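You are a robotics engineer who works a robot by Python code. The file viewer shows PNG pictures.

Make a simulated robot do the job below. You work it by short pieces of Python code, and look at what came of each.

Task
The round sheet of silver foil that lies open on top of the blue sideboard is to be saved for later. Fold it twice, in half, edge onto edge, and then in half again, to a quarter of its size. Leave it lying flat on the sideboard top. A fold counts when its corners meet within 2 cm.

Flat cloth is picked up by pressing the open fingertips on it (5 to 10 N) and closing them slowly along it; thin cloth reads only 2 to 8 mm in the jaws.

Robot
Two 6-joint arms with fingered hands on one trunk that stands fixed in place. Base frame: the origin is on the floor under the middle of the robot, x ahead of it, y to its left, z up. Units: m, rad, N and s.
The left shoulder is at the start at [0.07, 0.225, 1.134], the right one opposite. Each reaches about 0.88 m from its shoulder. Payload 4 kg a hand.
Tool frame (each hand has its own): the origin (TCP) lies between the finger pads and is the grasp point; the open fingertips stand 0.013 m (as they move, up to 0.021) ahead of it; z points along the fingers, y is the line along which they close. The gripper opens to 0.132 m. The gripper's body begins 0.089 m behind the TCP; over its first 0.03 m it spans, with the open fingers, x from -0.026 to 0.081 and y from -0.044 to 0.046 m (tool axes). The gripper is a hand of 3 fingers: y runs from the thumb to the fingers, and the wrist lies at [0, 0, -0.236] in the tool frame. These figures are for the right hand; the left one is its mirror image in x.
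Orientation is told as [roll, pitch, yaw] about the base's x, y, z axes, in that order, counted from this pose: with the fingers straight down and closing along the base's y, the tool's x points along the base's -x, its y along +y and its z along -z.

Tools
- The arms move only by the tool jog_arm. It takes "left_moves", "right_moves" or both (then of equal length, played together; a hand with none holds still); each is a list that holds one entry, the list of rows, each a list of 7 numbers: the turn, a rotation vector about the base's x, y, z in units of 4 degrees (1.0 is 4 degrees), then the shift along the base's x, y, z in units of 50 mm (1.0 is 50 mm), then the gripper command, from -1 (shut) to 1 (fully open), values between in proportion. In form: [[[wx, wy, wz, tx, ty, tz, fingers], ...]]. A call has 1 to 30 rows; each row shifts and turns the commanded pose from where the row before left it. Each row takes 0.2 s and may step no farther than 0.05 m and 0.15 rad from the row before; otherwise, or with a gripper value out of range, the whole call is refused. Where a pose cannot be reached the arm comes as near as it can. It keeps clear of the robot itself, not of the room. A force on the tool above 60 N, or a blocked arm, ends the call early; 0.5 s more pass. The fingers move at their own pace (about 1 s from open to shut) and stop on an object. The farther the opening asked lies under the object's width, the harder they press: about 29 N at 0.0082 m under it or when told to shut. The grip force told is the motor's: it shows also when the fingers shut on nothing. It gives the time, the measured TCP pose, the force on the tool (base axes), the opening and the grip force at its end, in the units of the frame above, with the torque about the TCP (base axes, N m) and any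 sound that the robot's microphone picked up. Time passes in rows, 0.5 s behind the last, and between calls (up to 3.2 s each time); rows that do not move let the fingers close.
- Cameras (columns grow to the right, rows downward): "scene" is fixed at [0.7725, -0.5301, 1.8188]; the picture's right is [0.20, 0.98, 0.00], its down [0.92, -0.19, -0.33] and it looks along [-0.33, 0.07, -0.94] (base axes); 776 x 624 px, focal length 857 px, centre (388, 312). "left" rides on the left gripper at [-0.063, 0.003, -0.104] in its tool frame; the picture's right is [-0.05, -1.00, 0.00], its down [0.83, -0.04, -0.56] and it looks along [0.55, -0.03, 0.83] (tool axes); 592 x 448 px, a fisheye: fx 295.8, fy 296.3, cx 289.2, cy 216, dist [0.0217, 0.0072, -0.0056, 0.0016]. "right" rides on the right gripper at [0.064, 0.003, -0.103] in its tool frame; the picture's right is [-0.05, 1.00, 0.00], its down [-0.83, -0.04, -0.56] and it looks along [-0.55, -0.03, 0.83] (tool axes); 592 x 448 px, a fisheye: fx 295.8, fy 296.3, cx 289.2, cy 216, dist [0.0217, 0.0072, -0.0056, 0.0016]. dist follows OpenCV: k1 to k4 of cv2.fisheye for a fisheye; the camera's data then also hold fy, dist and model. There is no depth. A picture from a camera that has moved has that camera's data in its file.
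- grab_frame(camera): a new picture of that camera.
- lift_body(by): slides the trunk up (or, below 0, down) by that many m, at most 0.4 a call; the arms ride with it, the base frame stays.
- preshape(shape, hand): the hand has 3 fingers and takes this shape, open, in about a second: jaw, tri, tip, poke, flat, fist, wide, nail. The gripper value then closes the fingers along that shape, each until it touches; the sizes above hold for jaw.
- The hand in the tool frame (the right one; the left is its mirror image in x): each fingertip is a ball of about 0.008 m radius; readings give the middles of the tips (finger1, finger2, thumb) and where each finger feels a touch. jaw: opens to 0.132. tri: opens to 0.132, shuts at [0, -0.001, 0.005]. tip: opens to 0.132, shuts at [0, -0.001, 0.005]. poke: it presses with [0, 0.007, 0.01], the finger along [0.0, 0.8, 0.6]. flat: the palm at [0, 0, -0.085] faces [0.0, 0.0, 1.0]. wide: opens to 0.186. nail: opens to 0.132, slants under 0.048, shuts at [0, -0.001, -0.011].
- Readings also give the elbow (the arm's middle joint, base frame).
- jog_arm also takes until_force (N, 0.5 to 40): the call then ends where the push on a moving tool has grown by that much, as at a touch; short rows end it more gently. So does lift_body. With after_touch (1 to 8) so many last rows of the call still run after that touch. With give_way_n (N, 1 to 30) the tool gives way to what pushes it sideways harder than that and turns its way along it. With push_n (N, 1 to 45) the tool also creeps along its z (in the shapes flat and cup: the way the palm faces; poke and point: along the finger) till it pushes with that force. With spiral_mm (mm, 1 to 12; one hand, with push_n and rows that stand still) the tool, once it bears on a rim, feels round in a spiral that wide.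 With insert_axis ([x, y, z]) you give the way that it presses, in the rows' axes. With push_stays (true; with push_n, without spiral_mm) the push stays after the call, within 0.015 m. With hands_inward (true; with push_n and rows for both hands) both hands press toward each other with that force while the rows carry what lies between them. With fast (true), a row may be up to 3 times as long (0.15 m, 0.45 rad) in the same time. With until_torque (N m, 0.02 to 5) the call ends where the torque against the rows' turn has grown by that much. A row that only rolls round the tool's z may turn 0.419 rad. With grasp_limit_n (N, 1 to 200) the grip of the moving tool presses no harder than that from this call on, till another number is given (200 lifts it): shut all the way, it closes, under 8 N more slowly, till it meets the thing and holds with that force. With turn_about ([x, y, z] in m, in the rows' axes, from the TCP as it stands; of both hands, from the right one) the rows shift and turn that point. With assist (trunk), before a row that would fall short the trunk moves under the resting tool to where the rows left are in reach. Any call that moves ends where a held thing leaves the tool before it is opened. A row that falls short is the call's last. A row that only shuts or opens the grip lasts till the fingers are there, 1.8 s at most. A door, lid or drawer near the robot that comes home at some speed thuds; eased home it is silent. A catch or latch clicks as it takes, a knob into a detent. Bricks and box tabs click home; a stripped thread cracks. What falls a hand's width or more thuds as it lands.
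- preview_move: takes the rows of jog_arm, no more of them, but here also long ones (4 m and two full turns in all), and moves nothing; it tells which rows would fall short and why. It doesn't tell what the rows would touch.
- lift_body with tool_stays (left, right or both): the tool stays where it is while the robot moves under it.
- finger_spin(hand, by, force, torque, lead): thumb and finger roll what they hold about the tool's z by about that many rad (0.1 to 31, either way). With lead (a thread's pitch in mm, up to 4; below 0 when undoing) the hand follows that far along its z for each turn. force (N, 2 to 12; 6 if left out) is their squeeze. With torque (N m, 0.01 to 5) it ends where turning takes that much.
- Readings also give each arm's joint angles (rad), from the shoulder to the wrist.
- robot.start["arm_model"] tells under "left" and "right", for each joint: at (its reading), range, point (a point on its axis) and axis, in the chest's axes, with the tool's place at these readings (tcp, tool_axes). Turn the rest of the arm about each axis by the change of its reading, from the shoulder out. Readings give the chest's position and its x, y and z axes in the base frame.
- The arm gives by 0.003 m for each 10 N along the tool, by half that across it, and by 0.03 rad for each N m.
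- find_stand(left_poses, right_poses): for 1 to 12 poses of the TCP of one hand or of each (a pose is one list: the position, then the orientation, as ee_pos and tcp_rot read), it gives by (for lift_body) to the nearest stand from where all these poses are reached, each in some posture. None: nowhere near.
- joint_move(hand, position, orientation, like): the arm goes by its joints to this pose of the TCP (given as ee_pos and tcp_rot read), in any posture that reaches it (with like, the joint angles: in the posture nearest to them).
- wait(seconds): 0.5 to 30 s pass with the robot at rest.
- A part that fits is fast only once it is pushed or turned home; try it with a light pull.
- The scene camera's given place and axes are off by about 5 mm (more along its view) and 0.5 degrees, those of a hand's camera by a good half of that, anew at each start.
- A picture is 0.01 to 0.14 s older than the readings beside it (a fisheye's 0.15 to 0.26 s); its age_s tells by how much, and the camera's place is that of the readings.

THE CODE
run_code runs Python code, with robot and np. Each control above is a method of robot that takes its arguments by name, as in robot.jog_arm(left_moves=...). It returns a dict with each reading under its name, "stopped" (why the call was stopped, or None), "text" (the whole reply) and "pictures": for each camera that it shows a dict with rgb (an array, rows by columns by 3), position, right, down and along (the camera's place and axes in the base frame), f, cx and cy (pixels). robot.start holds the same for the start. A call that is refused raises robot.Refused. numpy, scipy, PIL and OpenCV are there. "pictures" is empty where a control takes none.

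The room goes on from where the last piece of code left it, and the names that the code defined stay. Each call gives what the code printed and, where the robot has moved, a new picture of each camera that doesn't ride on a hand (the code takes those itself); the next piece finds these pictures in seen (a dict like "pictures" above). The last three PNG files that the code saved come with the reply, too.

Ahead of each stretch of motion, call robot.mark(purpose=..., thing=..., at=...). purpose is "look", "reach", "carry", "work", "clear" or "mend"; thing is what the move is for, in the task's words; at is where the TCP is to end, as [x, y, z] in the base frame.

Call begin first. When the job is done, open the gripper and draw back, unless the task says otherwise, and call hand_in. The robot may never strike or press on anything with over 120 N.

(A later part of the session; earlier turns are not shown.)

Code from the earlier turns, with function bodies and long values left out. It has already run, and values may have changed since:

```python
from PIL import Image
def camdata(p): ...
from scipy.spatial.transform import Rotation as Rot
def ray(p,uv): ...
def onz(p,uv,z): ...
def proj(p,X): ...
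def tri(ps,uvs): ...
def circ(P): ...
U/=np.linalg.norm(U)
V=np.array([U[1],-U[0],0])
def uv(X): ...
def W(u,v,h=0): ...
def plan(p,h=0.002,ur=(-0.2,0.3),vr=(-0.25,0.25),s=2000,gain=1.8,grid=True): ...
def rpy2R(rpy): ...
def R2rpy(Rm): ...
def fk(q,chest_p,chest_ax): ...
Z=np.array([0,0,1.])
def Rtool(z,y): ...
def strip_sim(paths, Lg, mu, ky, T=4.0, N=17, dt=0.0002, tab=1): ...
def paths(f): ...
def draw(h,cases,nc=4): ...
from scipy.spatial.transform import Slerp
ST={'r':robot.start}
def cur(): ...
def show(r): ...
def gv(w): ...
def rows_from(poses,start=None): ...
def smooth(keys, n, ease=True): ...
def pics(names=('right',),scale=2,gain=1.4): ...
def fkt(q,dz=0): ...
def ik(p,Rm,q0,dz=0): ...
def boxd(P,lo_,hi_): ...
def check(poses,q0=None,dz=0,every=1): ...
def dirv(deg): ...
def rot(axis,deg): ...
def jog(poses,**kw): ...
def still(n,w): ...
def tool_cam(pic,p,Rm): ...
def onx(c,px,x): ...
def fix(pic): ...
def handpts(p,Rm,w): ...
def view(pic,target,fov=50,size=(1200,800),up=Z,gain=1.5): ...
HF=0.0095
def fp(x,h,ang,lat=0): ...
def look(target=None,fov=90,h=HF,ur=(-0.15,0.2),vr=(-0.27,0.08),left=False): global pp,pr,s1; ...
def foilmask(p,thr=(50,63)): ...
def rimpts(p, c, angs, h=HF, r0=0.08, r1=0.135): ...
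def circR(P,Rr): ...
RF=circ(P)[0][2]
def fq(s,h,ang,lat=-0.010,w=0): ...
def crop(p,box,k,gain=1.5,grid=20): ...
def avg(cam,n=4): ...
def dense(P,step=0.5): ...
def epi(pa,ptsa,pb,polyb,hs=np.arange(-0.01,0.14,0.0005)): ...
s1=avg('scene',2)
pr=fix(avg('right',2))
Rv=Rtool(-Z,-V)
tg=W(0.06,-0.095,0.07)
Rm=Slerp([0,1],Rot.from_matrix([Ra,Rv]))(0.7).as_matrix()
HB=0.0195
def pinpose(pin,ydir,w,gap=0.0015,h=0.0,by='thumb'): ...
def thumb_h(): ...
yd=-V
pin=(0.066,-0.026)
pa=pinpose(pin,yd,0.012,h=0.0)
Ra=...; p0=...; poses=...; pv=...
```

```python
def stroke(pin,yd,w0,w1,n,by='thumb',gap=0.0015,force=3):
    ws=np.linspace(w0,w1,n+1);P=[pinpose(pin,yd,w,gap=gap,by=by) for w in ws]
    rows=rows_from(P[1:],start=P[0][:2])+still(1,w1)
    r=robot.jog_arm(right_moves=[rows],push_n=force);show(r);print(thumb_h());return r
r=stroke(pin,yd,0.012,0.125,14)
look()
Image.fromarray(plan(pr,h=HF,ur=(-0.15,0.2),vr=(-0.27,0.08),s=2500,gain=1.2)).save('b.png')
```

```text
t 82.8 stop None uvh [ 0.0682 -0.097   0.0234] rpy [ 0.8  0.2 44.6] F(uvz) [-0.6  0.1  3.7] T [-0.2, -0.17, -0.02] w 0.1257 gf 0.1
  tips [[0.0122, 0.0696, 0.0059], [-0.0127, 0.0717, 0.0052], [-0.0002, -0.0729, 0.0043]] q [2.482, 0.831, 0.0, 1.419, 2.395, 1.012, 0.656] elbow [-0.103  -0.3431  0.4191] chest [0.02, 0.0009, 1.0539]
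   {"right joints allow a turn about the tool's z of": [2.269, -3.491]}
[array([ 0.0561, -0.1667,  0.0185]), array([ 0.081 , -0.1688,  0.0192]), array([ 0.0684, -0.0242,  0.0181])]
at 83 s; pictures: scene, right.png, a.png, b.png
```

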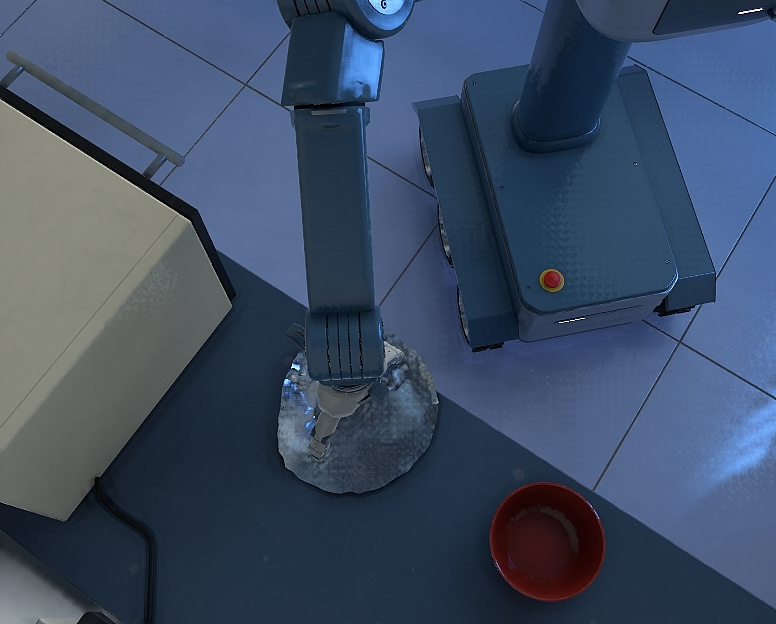

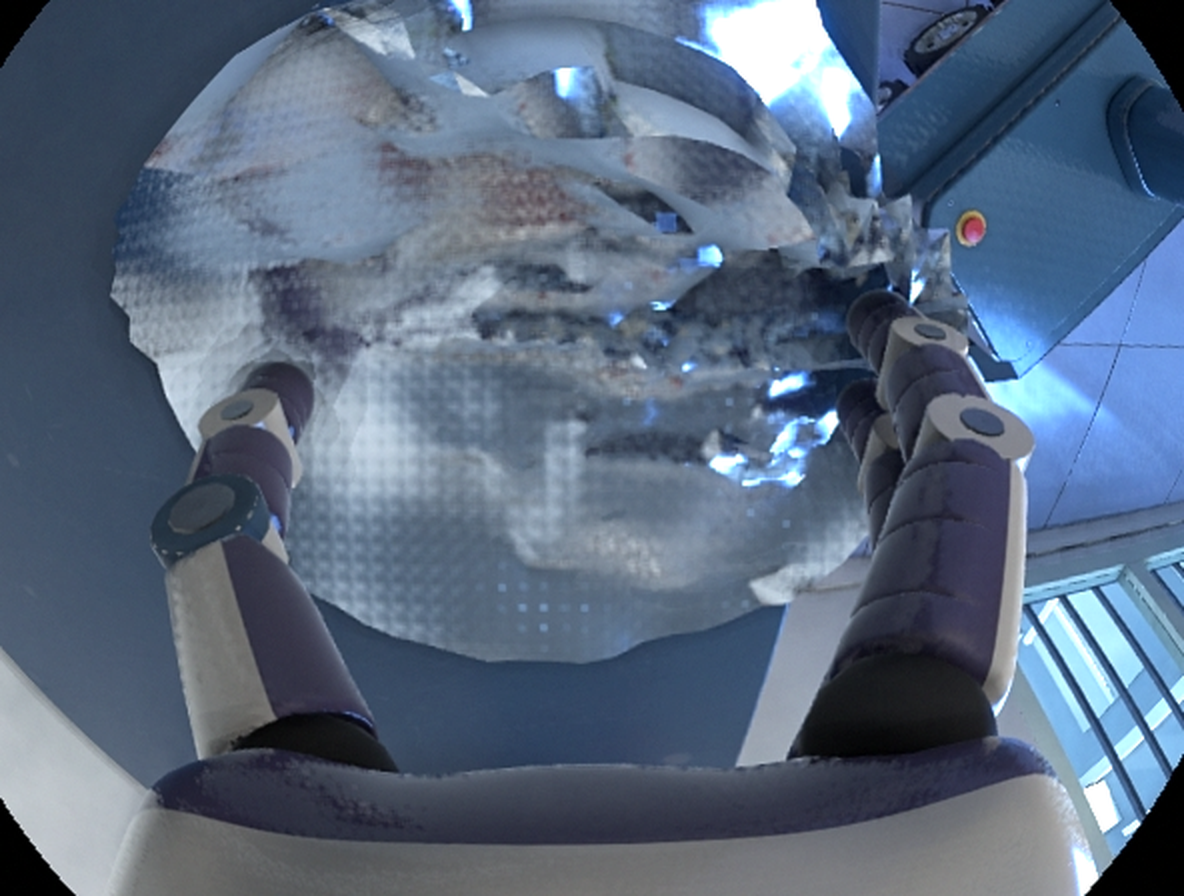

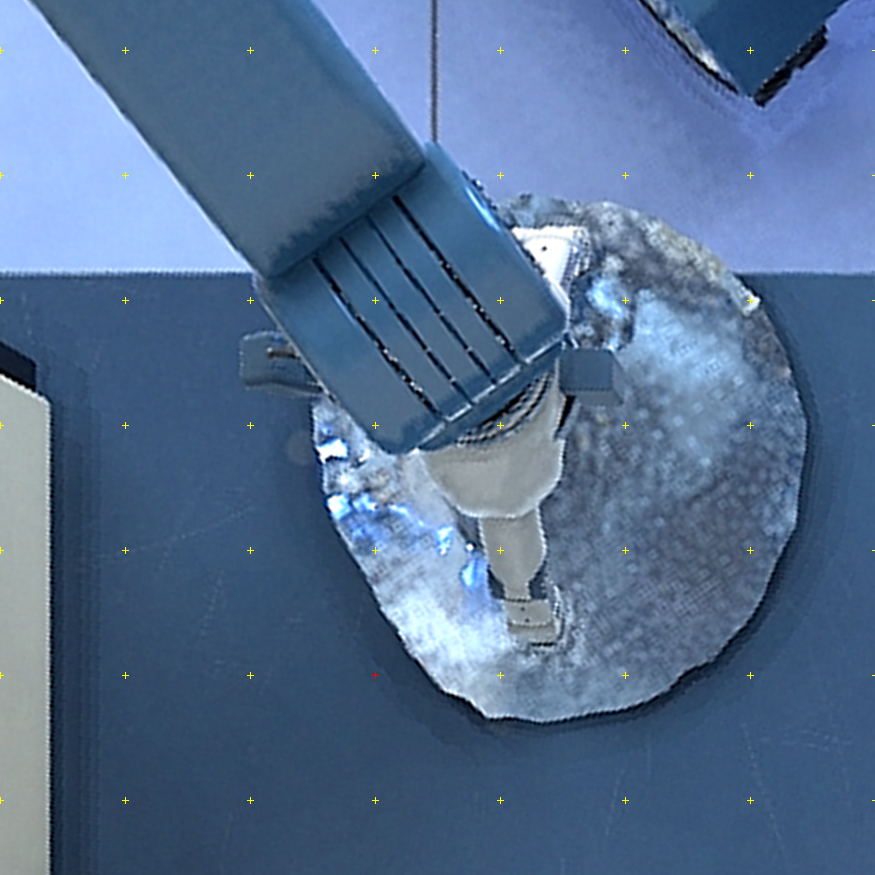

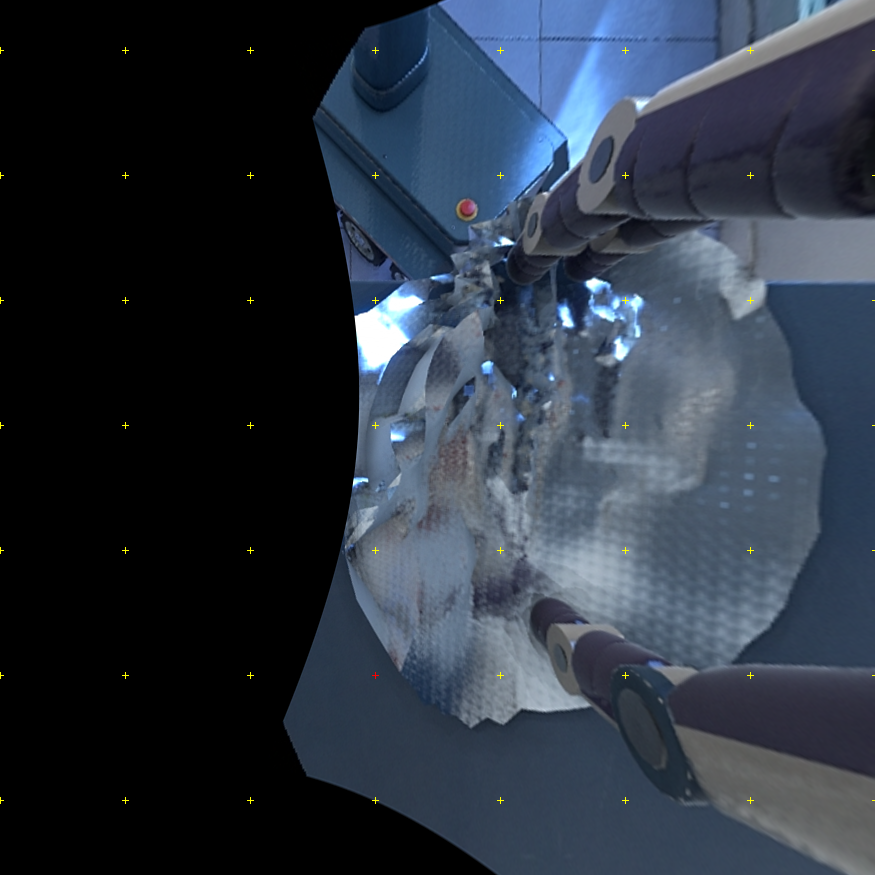

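```python
p0,Ra=cur()
Ru=Rtool(-Z,U)
tg=W(0.075,-0.095,0.125)
poses=smooth([(p0,Ra,.125),(p0+Z*0.04,rot(Z,-3)@Ra,.125),(tg,Ru,.132)],15)
pv=robot.preview_move(right_moves=[rows_from(poses)])['text'];print(pv)
if pv.startswith('every row'):
    r=jog(poses);look()
    Image.fromarray(plan(pr,h=HF,ur=(-0.15,0.2),vr=(-0.27,0.08),s=2500,gain=1.2)).save('b.png')
```

```text
every row is in reach
right fingertips at the last pose, as now bent (base frame): [[0.567, -0.458, 0.908], [0.585, -0.475, 0.909], [0.474, -0.567, 0.909]]
t 86.3 stop None uvh [ 0.0741 -0.0946  0.1227] rpy [  0.3   0.1 -45.3] F(uvz) [-0.1 -0.1 -1.5] T [0.01, -0.01, 0.01] w 0.1306 gf 0.1
  tips [[0.0126, 0.0737, 0.0046], [-0.0117, 0.0735, 0.0049], [-0.0006, -0.0753, 0.004]] q [2.662, 0.784, 0.0, 1.377, 2.424, 1.21, 2.215] elbow [-0.1137 -0.367   0.4528] chest [0.0204, 0.0005, 1.0539]
   {"right joints allow a turn about the tool's z of": [0.698, -5.061]}
at 86 s; pictures: scene, right.png, a.png, b.png
```

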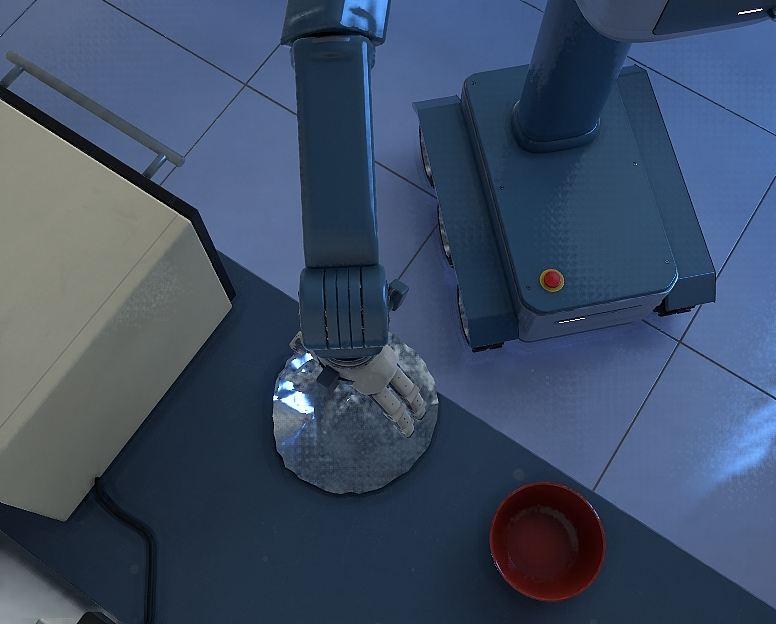

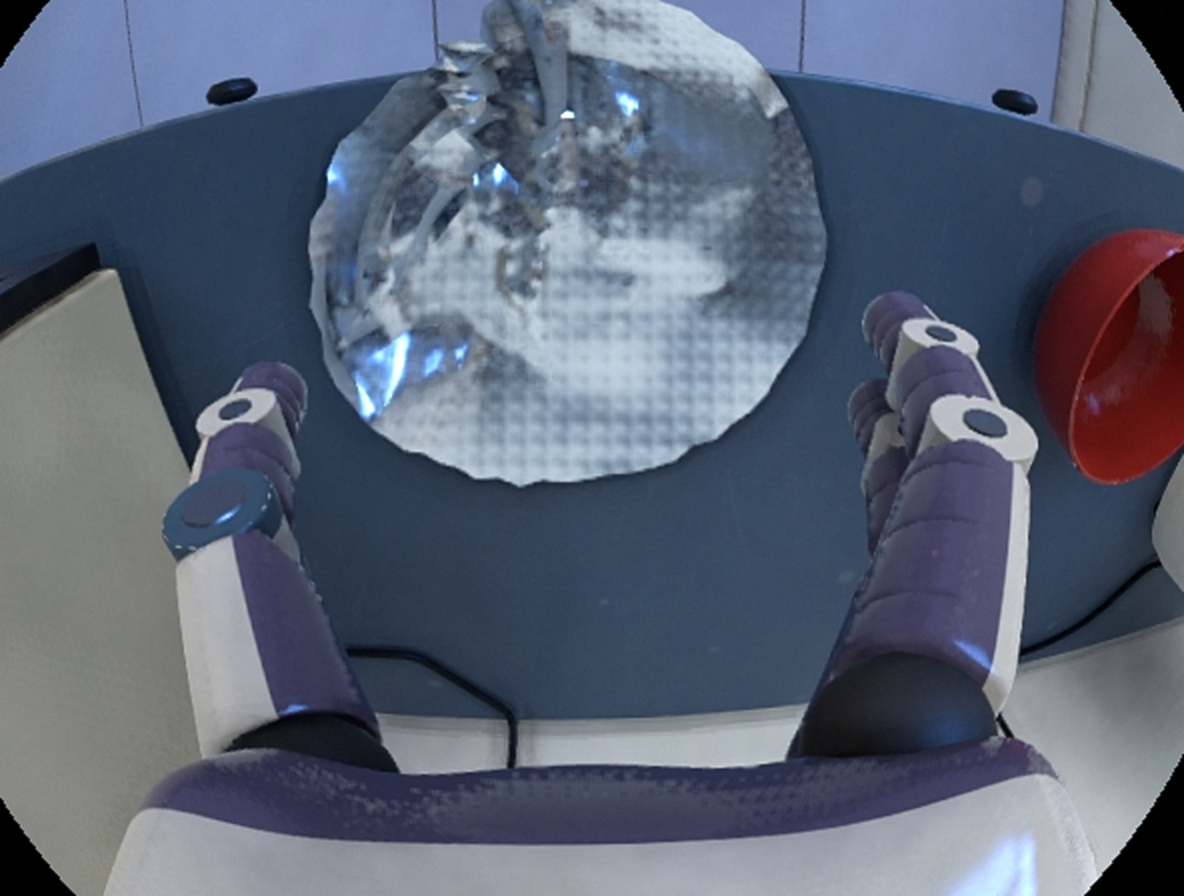

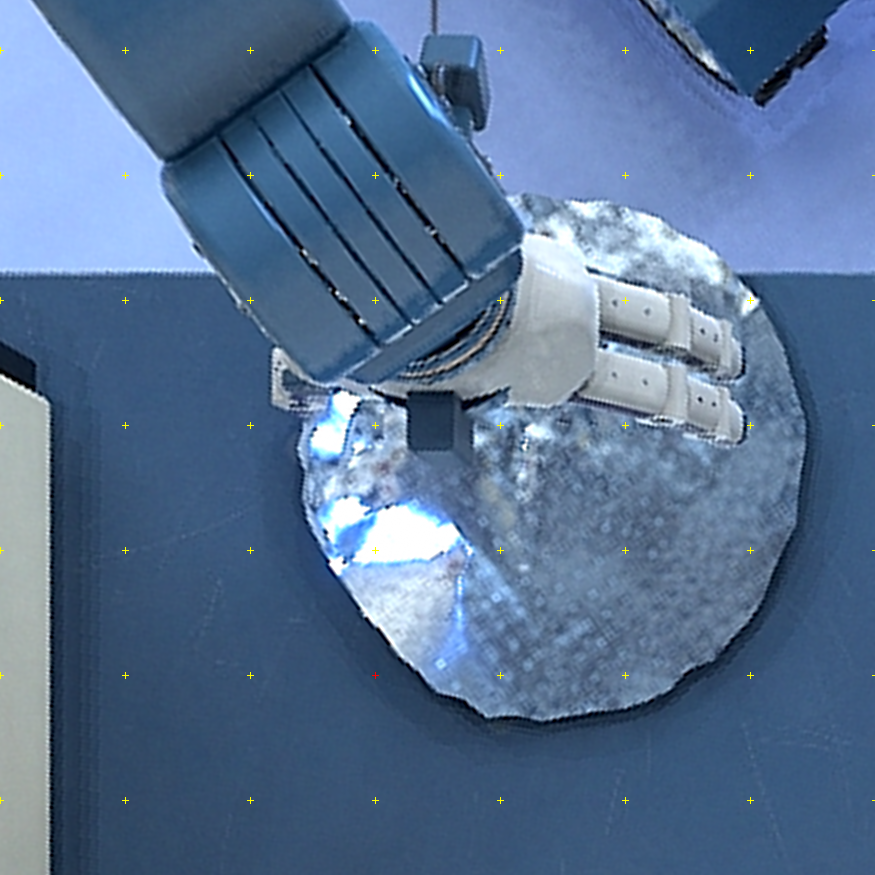

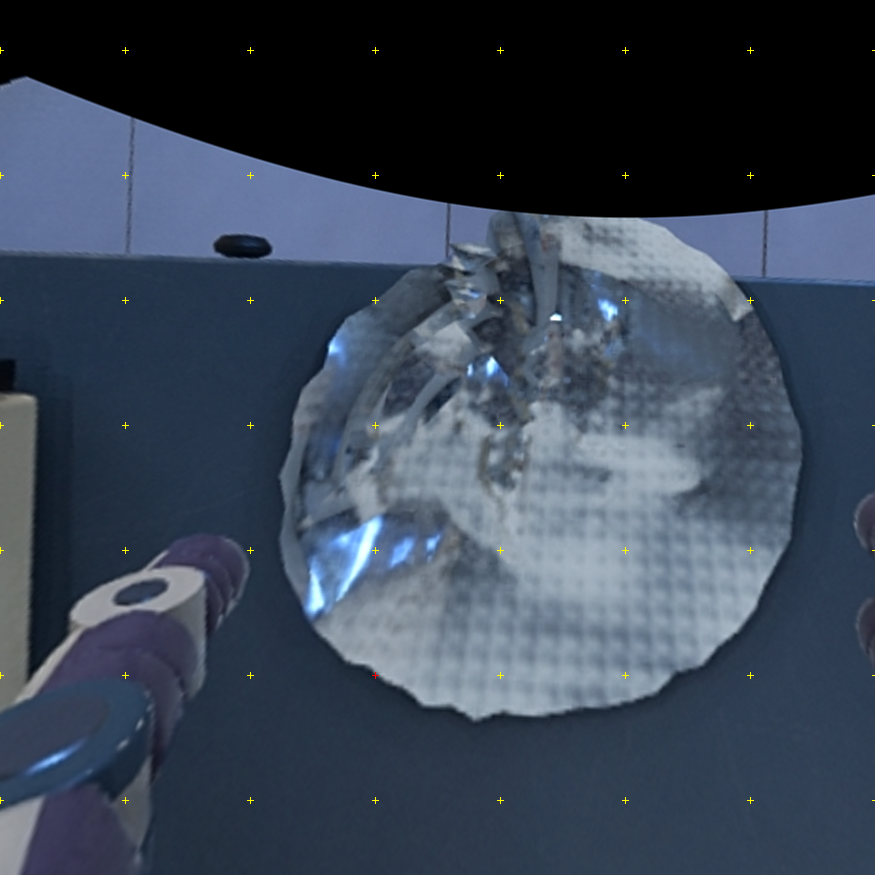

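```python
r=robot.grab_frame(camera='right')
s1=avg('scene',2);pr=fix(avg('right',2))
Image.fromarray(crop(pr,(140,0,430,260),4,1.3)).save('b.png')
Image.fromarray(crop(s1,(255,315,455,505),6)).save('a.png')
Image.fromarray(plan(pr,h=HF,ur=(-0.15,0.2),vr=(-0.27,0.08),s=2500,gain=1.2)).save('c.png')
print(uv(pr['position']),r.get('right_ee_pos'))
```

```text
[[ 0.0758 -0.1549  0.2256]] None
at 86 s; pictures: b.png, a.png, c.png
```

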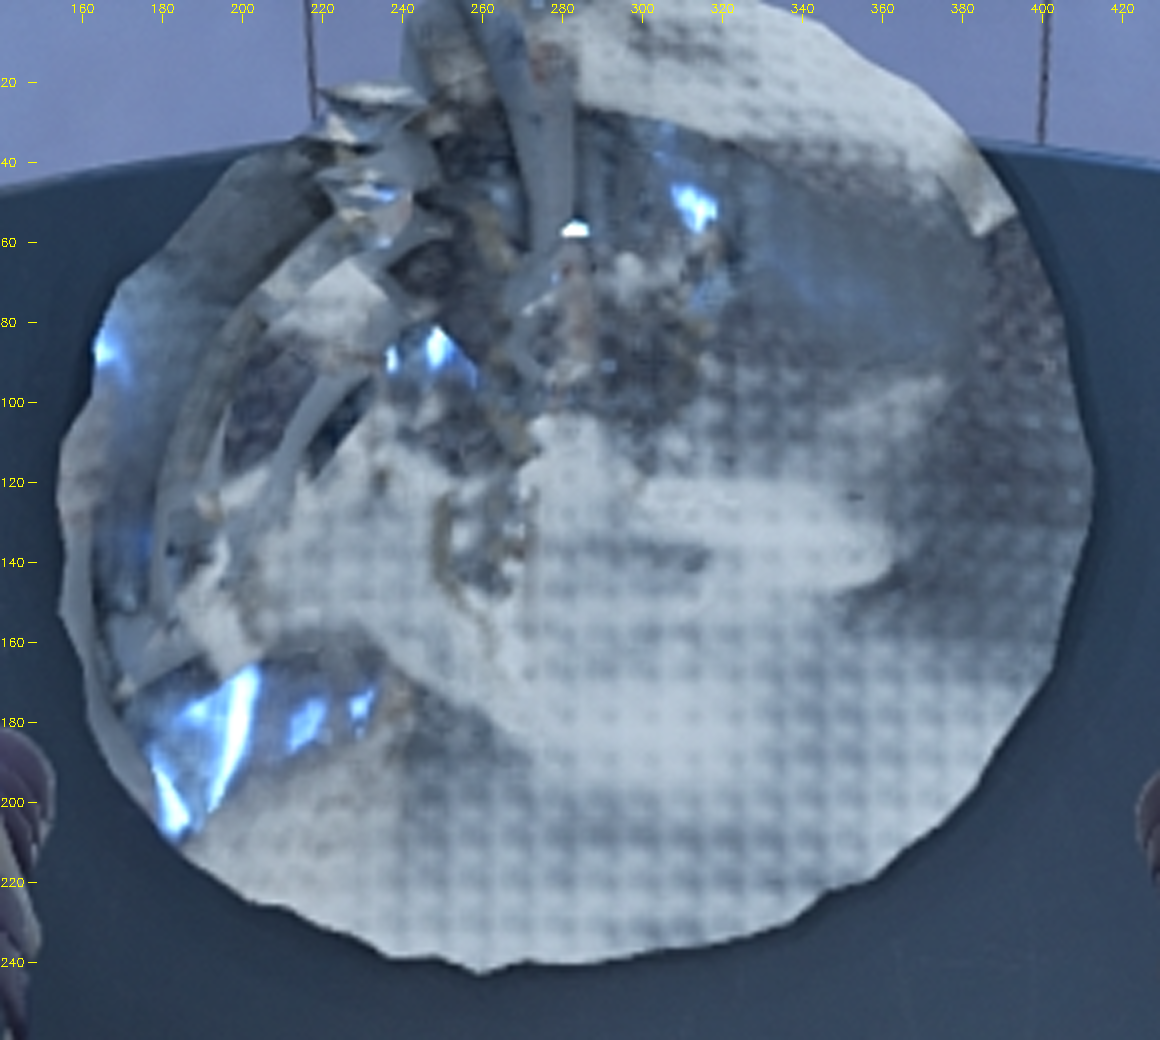

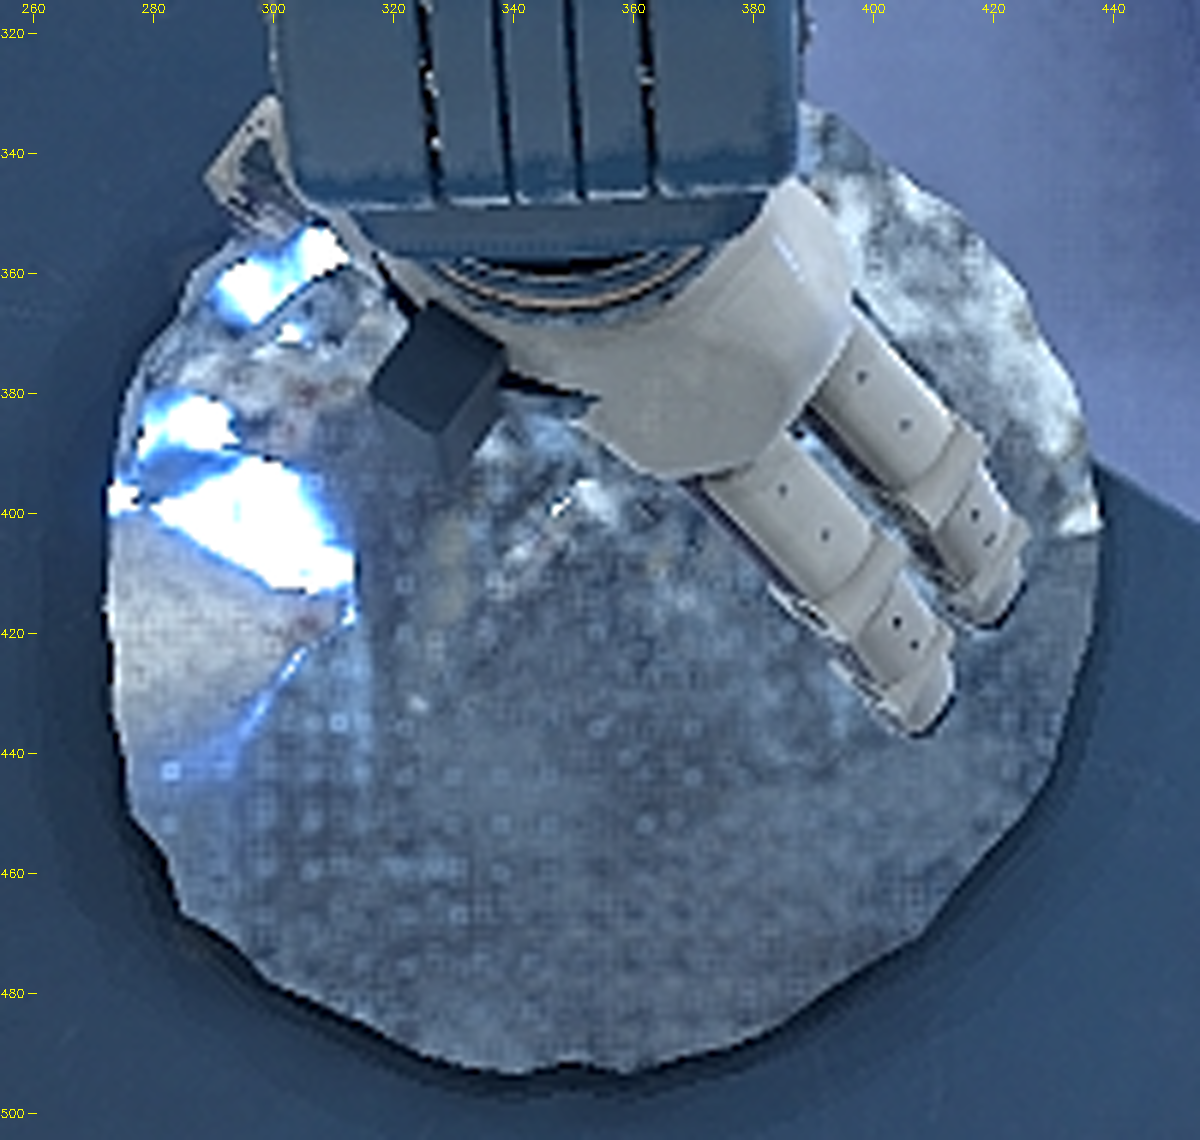

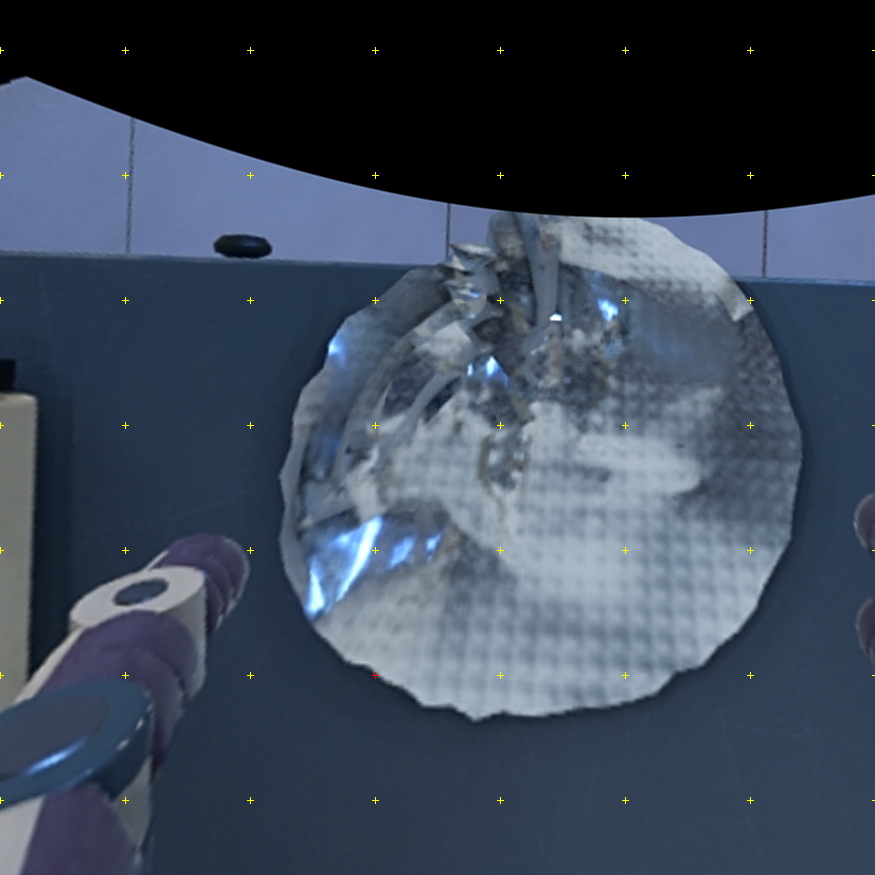

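```python
def turned(pic,deg,dp=(0,0,0)):
    p,Rm=cur();Q=rot(Z,deg);q=dict(pic);q['position']=p+Q@(np.array(pic['position'])-p)+np.array(dp)
    for k in('right','down','along'): q[k]=Q@np.array(pic[k])
    return q
for dg in [0,1.8,-1.8]: print(dg,uv(onz(turned(pr,dg),[(141,46),(200,38.5),(400,37),(428,41)],0.797)).tolist())
prt=turned(pr,1.8)
hb=[[(210,34),(199,40),(180,62),(169,71),(164,84),(162,97),(155,109),(153,124),(156,138),(154,152),(160,166),(161,178),(168,193),(180,207),(202,224),(210,226),(238,239),(249,238),(260,243),(271,240),(290,240),(320,235),(337,230),(346,222),(358,219),(382,198),(402,167),(413,117),(405,80),(393,52),(370,22),(345,5)]]
epi(s1,[(294,354),(286,360),(279,371),(275,382),(272,397),(272,415),(275,435),(277,451),(285,467),(300,478),(325,490),(360,493),(385,484),(408,470),(430,443),(438,405)],prt,hb,hs=np.arange(-0.0,0.1,0.0005))
```

```text
0 [[-0.0323, -0.166, 0.007], [0.0143, -0.1628, 0.007], [0.1565, -0.1584, 0.007], [0.179, -0.1575, 0.007]]
1.8 [[-0.0345, -0.1626, 0.007], [0.0121, -0.1609, 0.007], [0.1545, -0.161, 0.007], [0.177, -0.1608, 0.007]]
-1.8 [[-0.03, -0.1693, 0.007], [0.0164, -0.1647, 0.007], [0.1585, -0.1558, 0.007], [0.1809, -0.1542, 0.007]]
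(294, 354) [[-0.0221, -0.0978, 0.0325]]
(286, 360) [[-0.0298, -0.089, 0.017], [-0.0294, -0.0887, 0.0185], [-0.0288, -0.0883, 0.021], [-0.0284, -0.088, 0.0225], [-0.028, -0.0878, 0.024], [-0.0276, -0.0875, 0.0255], [-0.0272, -0.0872, 0.027], [-0.0268, -0.087, 0.0285], [-0.0264, -0.0867, 0.03], [-0.026, -0.0864, 0.0315], [-0.0255, -0.0861, 0.0335]]
(279, 371) [[-0.0257, -0.0711, 0.0285], [-0.0253, -0.0708, 0.03]]
(275, 382) [[-0.0182, -0.0554, 0.0415]]
(272, 397) [[-0.0111, -0.0391, 0.0385]]
(272, 415) [[0.001, -0.022, 0.035]]
(275, 435) [[0.0159, -0.0056, 0.0255]]
(277, 451) [[0.0273, 0.0077, 0.017]]
(285, 467) [[0.0452, 0.0173, 0.011]]
(300, 478) [[0.0669, 0.0177, 0.0075]]
(325, 490) [[0.0996, 0.0127, 0.0075]]
(360, 493) [[0.1359, -0.0073, 0.0085]]
(385, 484) [[0.1547, -0.032, 0.0105]]
(408, 470) [[0.168, -0.0612, 0.0075]]
(430, 443) [[0.1717, -0.1041, 0.001]]
(438, 405) []
at 86 s; pictures: none, as the robot has not moved
```

```python
yd=dirv(58);pin=(0.072,-0.083)
p0,Ra=cur()
pa=pinpose(pin,yd,0.012,gap=0.003,h=0.003,by='f')
robot.mark(purpose='mend',thing='silver foil, smooth it flat',at=list(pa[0]))
poses=smooth([(p0,Ra,.132),(pa[0]+Z*0.035,pa[1],.025),pa],9)
pv=robot.preview_move(right_moves=[rows_from(poses)])['text'];print(pv)
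if pv.startswith('every row'):
    r=jog(poses)
    r=robot.jog_arm(right_moves=[still(3,.012)],push_n=5);show(r);print(thumb_h())
    p0,Ra=cur()
    r=jog(smooth([(p0,Ra,.012),(p0+V*0.036,Ra,.012)],5),push_n=5)
    pin=(0.072,-0.047)
    r=stroke(pin,yd,0.012,0.11,12,by='f',gap=0.003,force=6)
    look()
    Image.fromarray(plan(pr,h=HF,ur=(-0.15,0.2),vr=(-0.27,0.08),s=2500,gain=1.2)).save('b.png')
```

```text
every row is in reach
right fingertips at the last pose, as now bent (base frame): [[0.587, -0.501, 0.81], [0.593, -0.525, 0.81], [0.445, -0.545, 0.819]]
t 88.6 stop None uvh [ 0.0601 -0.0915  0.0288] rpy [ -3.4  -0.2 -77.6] F(uvz) [ 0.3 -0.6 -0.2] T [0.0, 0.02, -0.02] w 0.0202 gf 3.3
  tips [[0.0119, 0.0146, 0.0047], [-0.0122, 0.016, 0.006], [0.0002, -0.023, 0.0037]] q [2.457, 0.806, 0.0, 1.37, 2.409, 1.068, 2.768] elbow [-0.0937 -0.3418  0.4158] chest [0.0213, 0.0004, 1.054]
   {"right joints allow a turn about the tool's z of": [0.175, -5.585]}
t 89.7 stop None uvh [ 0.0591 -0.0927  0.0234] rpy [ -3.4  -0.1 -77.5] F(uvz) [ 0.7 -0.  -0.7] T [0.01, 0.03, 0.01] w 0.0093 gf 3.1
  tips [[0.0121, 0.0082, 0.0045], [-0.0118, 0.0078, 0.0045], [-0.0002, -0.0113, 0.0018]] q [2.447, 0.808, 0.0, 1.372, 2.407, 1.056, 2.768] elbow [-0.0906 -0.3406  0.4153] chest [0.0211, 0.0002, 1.054]
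   {'left_mean force': [0.09, -0.17, 0.1], 'right_mean force': [-0.12, -0.29, 0.38], "right joints allow a turn about the tool's z of": [0.175, -5.585]}
[array([ 0.0723, -0.0987,  0.0184]), array([ 0.0592, -0.0787,  0.0185]), array([ 0.0494, -0.0985,  0.0223])]
t 91.2 stop None uvh [ 0.0585 -0.0567  0.0238] rpy [ -3.4  -0.1 -77.5] F(uvz) [-0.2 -1.3  5.6] T [0.02, 0.06, 0.0] w 0.0065 gf 1.0
  tips [[0.0121, 0.0082, 0.0045], [-0.0125, 0.0076, 0.0041], [0.0002, -0.0136, 0.004]] q [2.302, 0.75, 0.0, 1.15, 2.567, 1.101, 2.615] elbow [-0.0617 -0.3302  0.4004] chest [0.0191, 0.0012, 1.0535]
   {"right joints allow a turn about the tool's z of": [0.349, -5.585]}
t 94.3 stop None uvh [ 0.0186 -0.0803  0.0236] rpy [ -0.6   0.1 -77.7] F(uvz) [0.2 0.9 9.2] T [0.06, -0.33, -0.01] w 0.1137 gf 8.0
  tips [[0.0116, 0.0648, 0.0061], [-0.0116, 0.0653, 0.0045], [-0.0003, -0.0594, 0.0054]] q [2.545, 0.97, 0.0, 1.379, 2.264, 1.08, 2.747] elbow [-0.1451 -0.3444  0.397 ] chest [0.0187, 0.0016, 1.0536]
   {'right_touch': [None, None, [0.0006, -0.0631, 0.0133]], "right joints allow a turn about the tool's z of": [0.175, -5.585]}
[array([ 0.0795, -0.0555,  0.0168]), array([ 0.0675, -0.0356,  0.0184]), array([-0.0318, -0.1118,  0.0189])]
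at 94 s; pictures: scene, right.png, a.png, b.png
```

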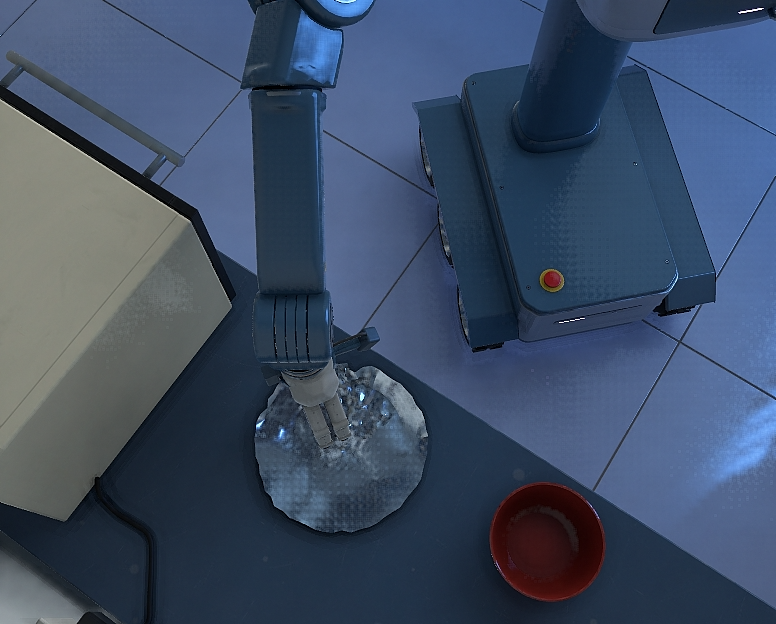

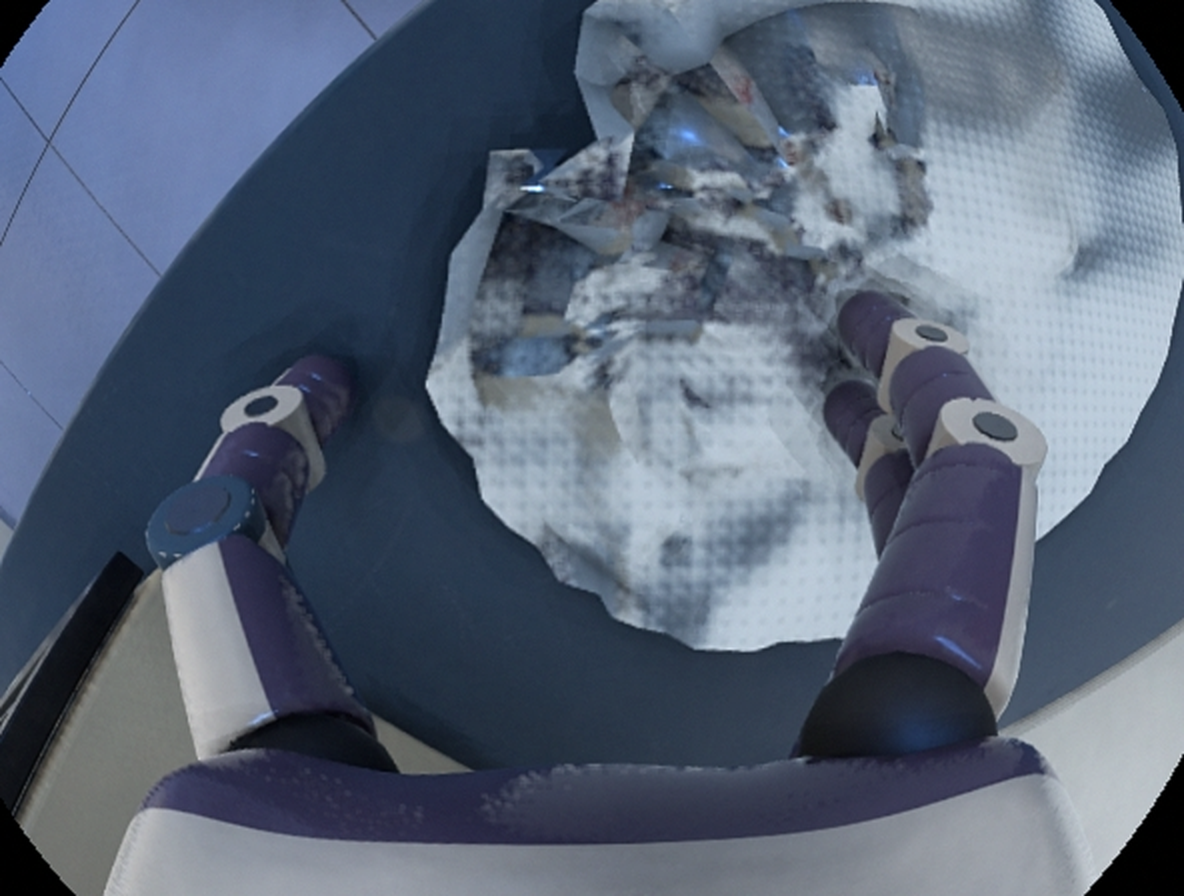

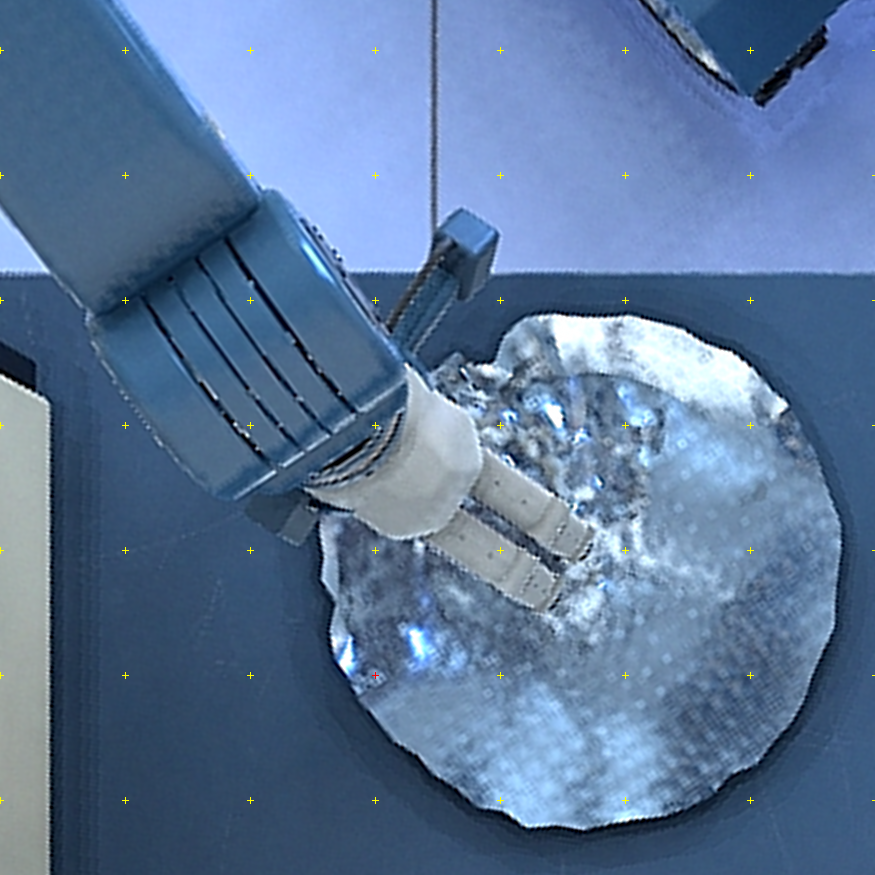

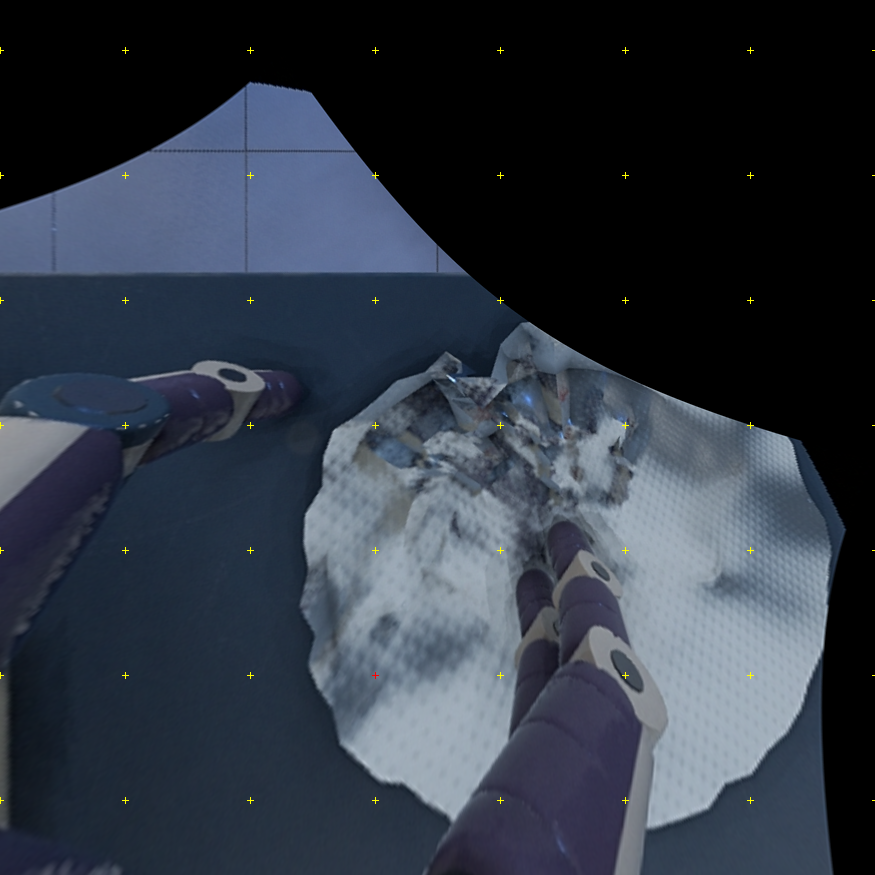

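```python
s1=avg('scene',2);pr=fix(avg('right',2))
Image.fromarray(crop(pr,(200,0,470,200),5,1.4)).save('b.png')
Image.fromarray(crop(s1,(300,340,440,450),9)).save('a.png')
P=rimpts(s1,(0.08,-0.043),np.arange(-70,170,4));print(circ(P),circR(P,RF))
```

```text
(array([ 0.0832, -0.0427,  0.103 ]), 0.0017) (array([ 0.08 , -0.045]), 0.0025)
at 94 s; pictures: b.png, a.png
```

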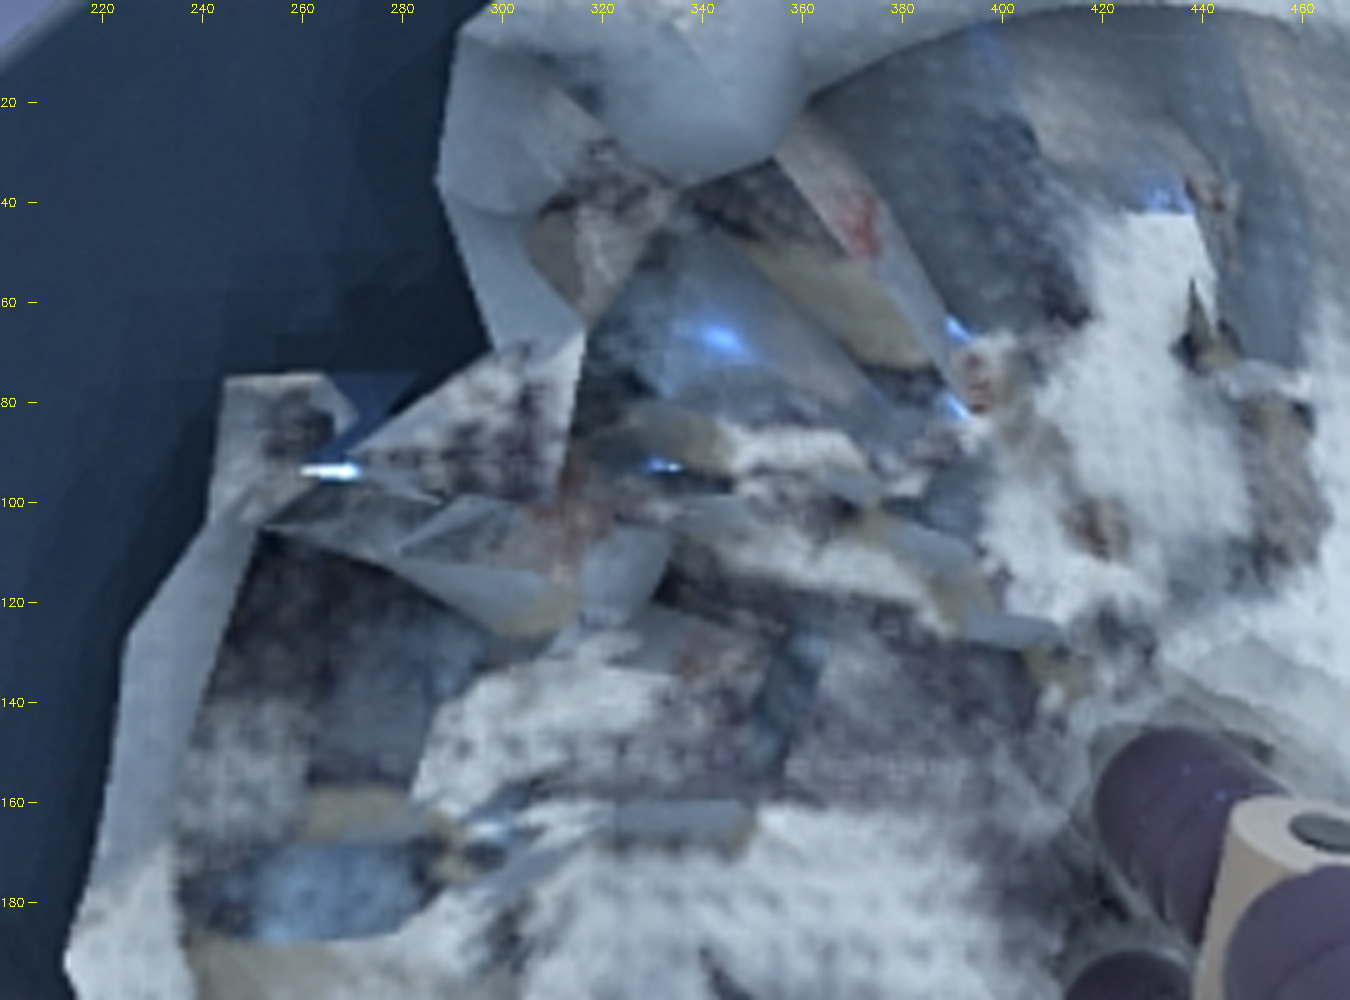

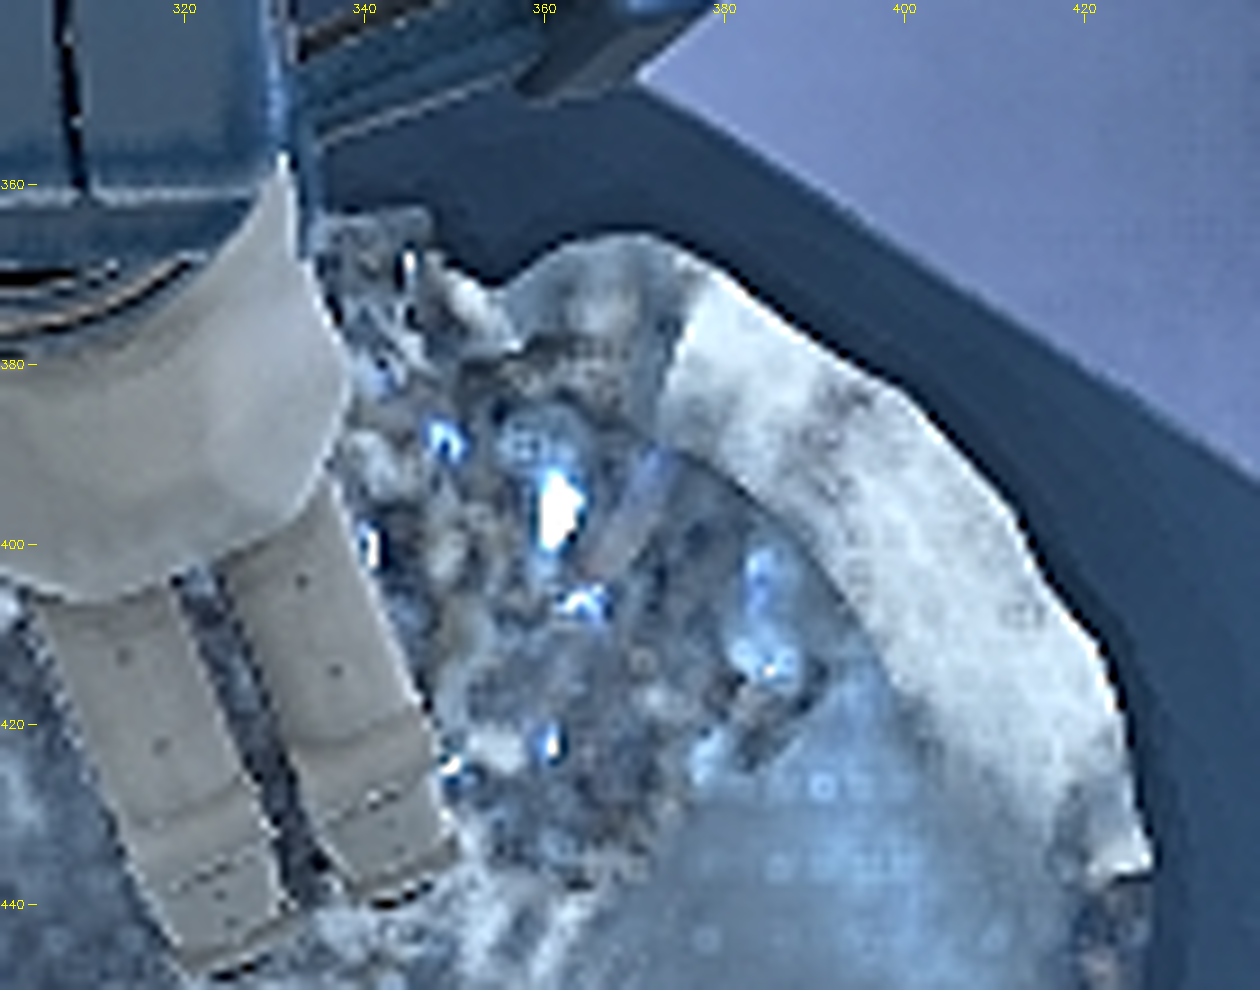

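```python
cc=np.array([0.081,-0.044])
for a,b in [((355,371),(299,69)),((347,363),(265,75)),((336,363),(245,75)),((363,366),(287,35)),((372,365),(292,5)),((347,368),(268,91)),((358,378),(317,65))]:
    X,e=tri([s1,pr],[a,b]);q=uv(X)[0];print(a,q,e,'r',round(np.hypot(*(q[:2]-cc)),3),'hd',round(np.degrees(np.arctan2(*(q[:2]-cc)))%360))
hb=[[(297,0),(292,5),(287,35),(299,69),(283,75),(265,75),(245,75),(241,104),(225,127),(219,172),(212,192),(222,217),(236,228),(240,250),(260,268),(280,291),(300,298),(309,311),(340,320),(352,324),(420,318)]]
epi(s1,[(336,363),(347,363),(355,371),(363,366),(372,365),(262,412),(256,425),(254,440),(257,462),(262,480),(272,500)],pr,hb,hs=np.arange(-0.0,0.06,0.0005))
```

```text
(355, 371) [ 0.0487 -0.1217  0.0266] [array([-1.5, -0.2]), array([ 2.7, -4.8])] r 0.084 hd 203
(347, 363) [ 0.0366 -0.1256  0.0258] [array([0.1, 0. ]), array([-0.4,  0.5])] r 0.093 hd 209
(336, 363) [ 0.0179 -0.1291 -0.0261] [array([2.4, 1.4]), array([-5.3,  4.9])] r 0.106 hd 217
(363, 366) [ 0.0518 -0.1338  0.0177] [array([-1.6,  0.2]), array([ 1.2, -5.3])] r 0.094 hd 198
(372, 365) [ 0.0594 -0.1426  0.0093] [array([-1.3,  0.6]), array([-0.5, -4.6])] r 0.101 hd 192
(347, 368) [ 0.0366 -0.1208  0.023 ] [array([-2. , -1.1]), array([ 5.8, -5.4])] r 0.089 hd 210
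(358, 378) [ 0.0546 -0.1186  0.0155] [array([-1.7, -0.1]), array([ 2.3, -5. ])] r 0.079 hd 199
(336, 363) [[0.0202, -0.1231, 0.002]]
(347, 363) [[0.036, -0.126, 0.024]]
(355, 371) [[0.0481, -0.125, 0.015]]
(363, 366) [[0.0531, -0.1352, 0.017]]
(372, 365) []
(262, 412) [[-0.0126, -0.0191, 0.0285]]
(256, 425) [[-0.0104, -0.003, 0.0235]]
(254, 440) [[-0.0017, 0.0127, 0.023]]
(257, 462) [[0.0158, 0.0314, 0.0185]]
(262, 480) []
(272, 500) []
at 94 s; pictures: none, as the robot has not moved
```

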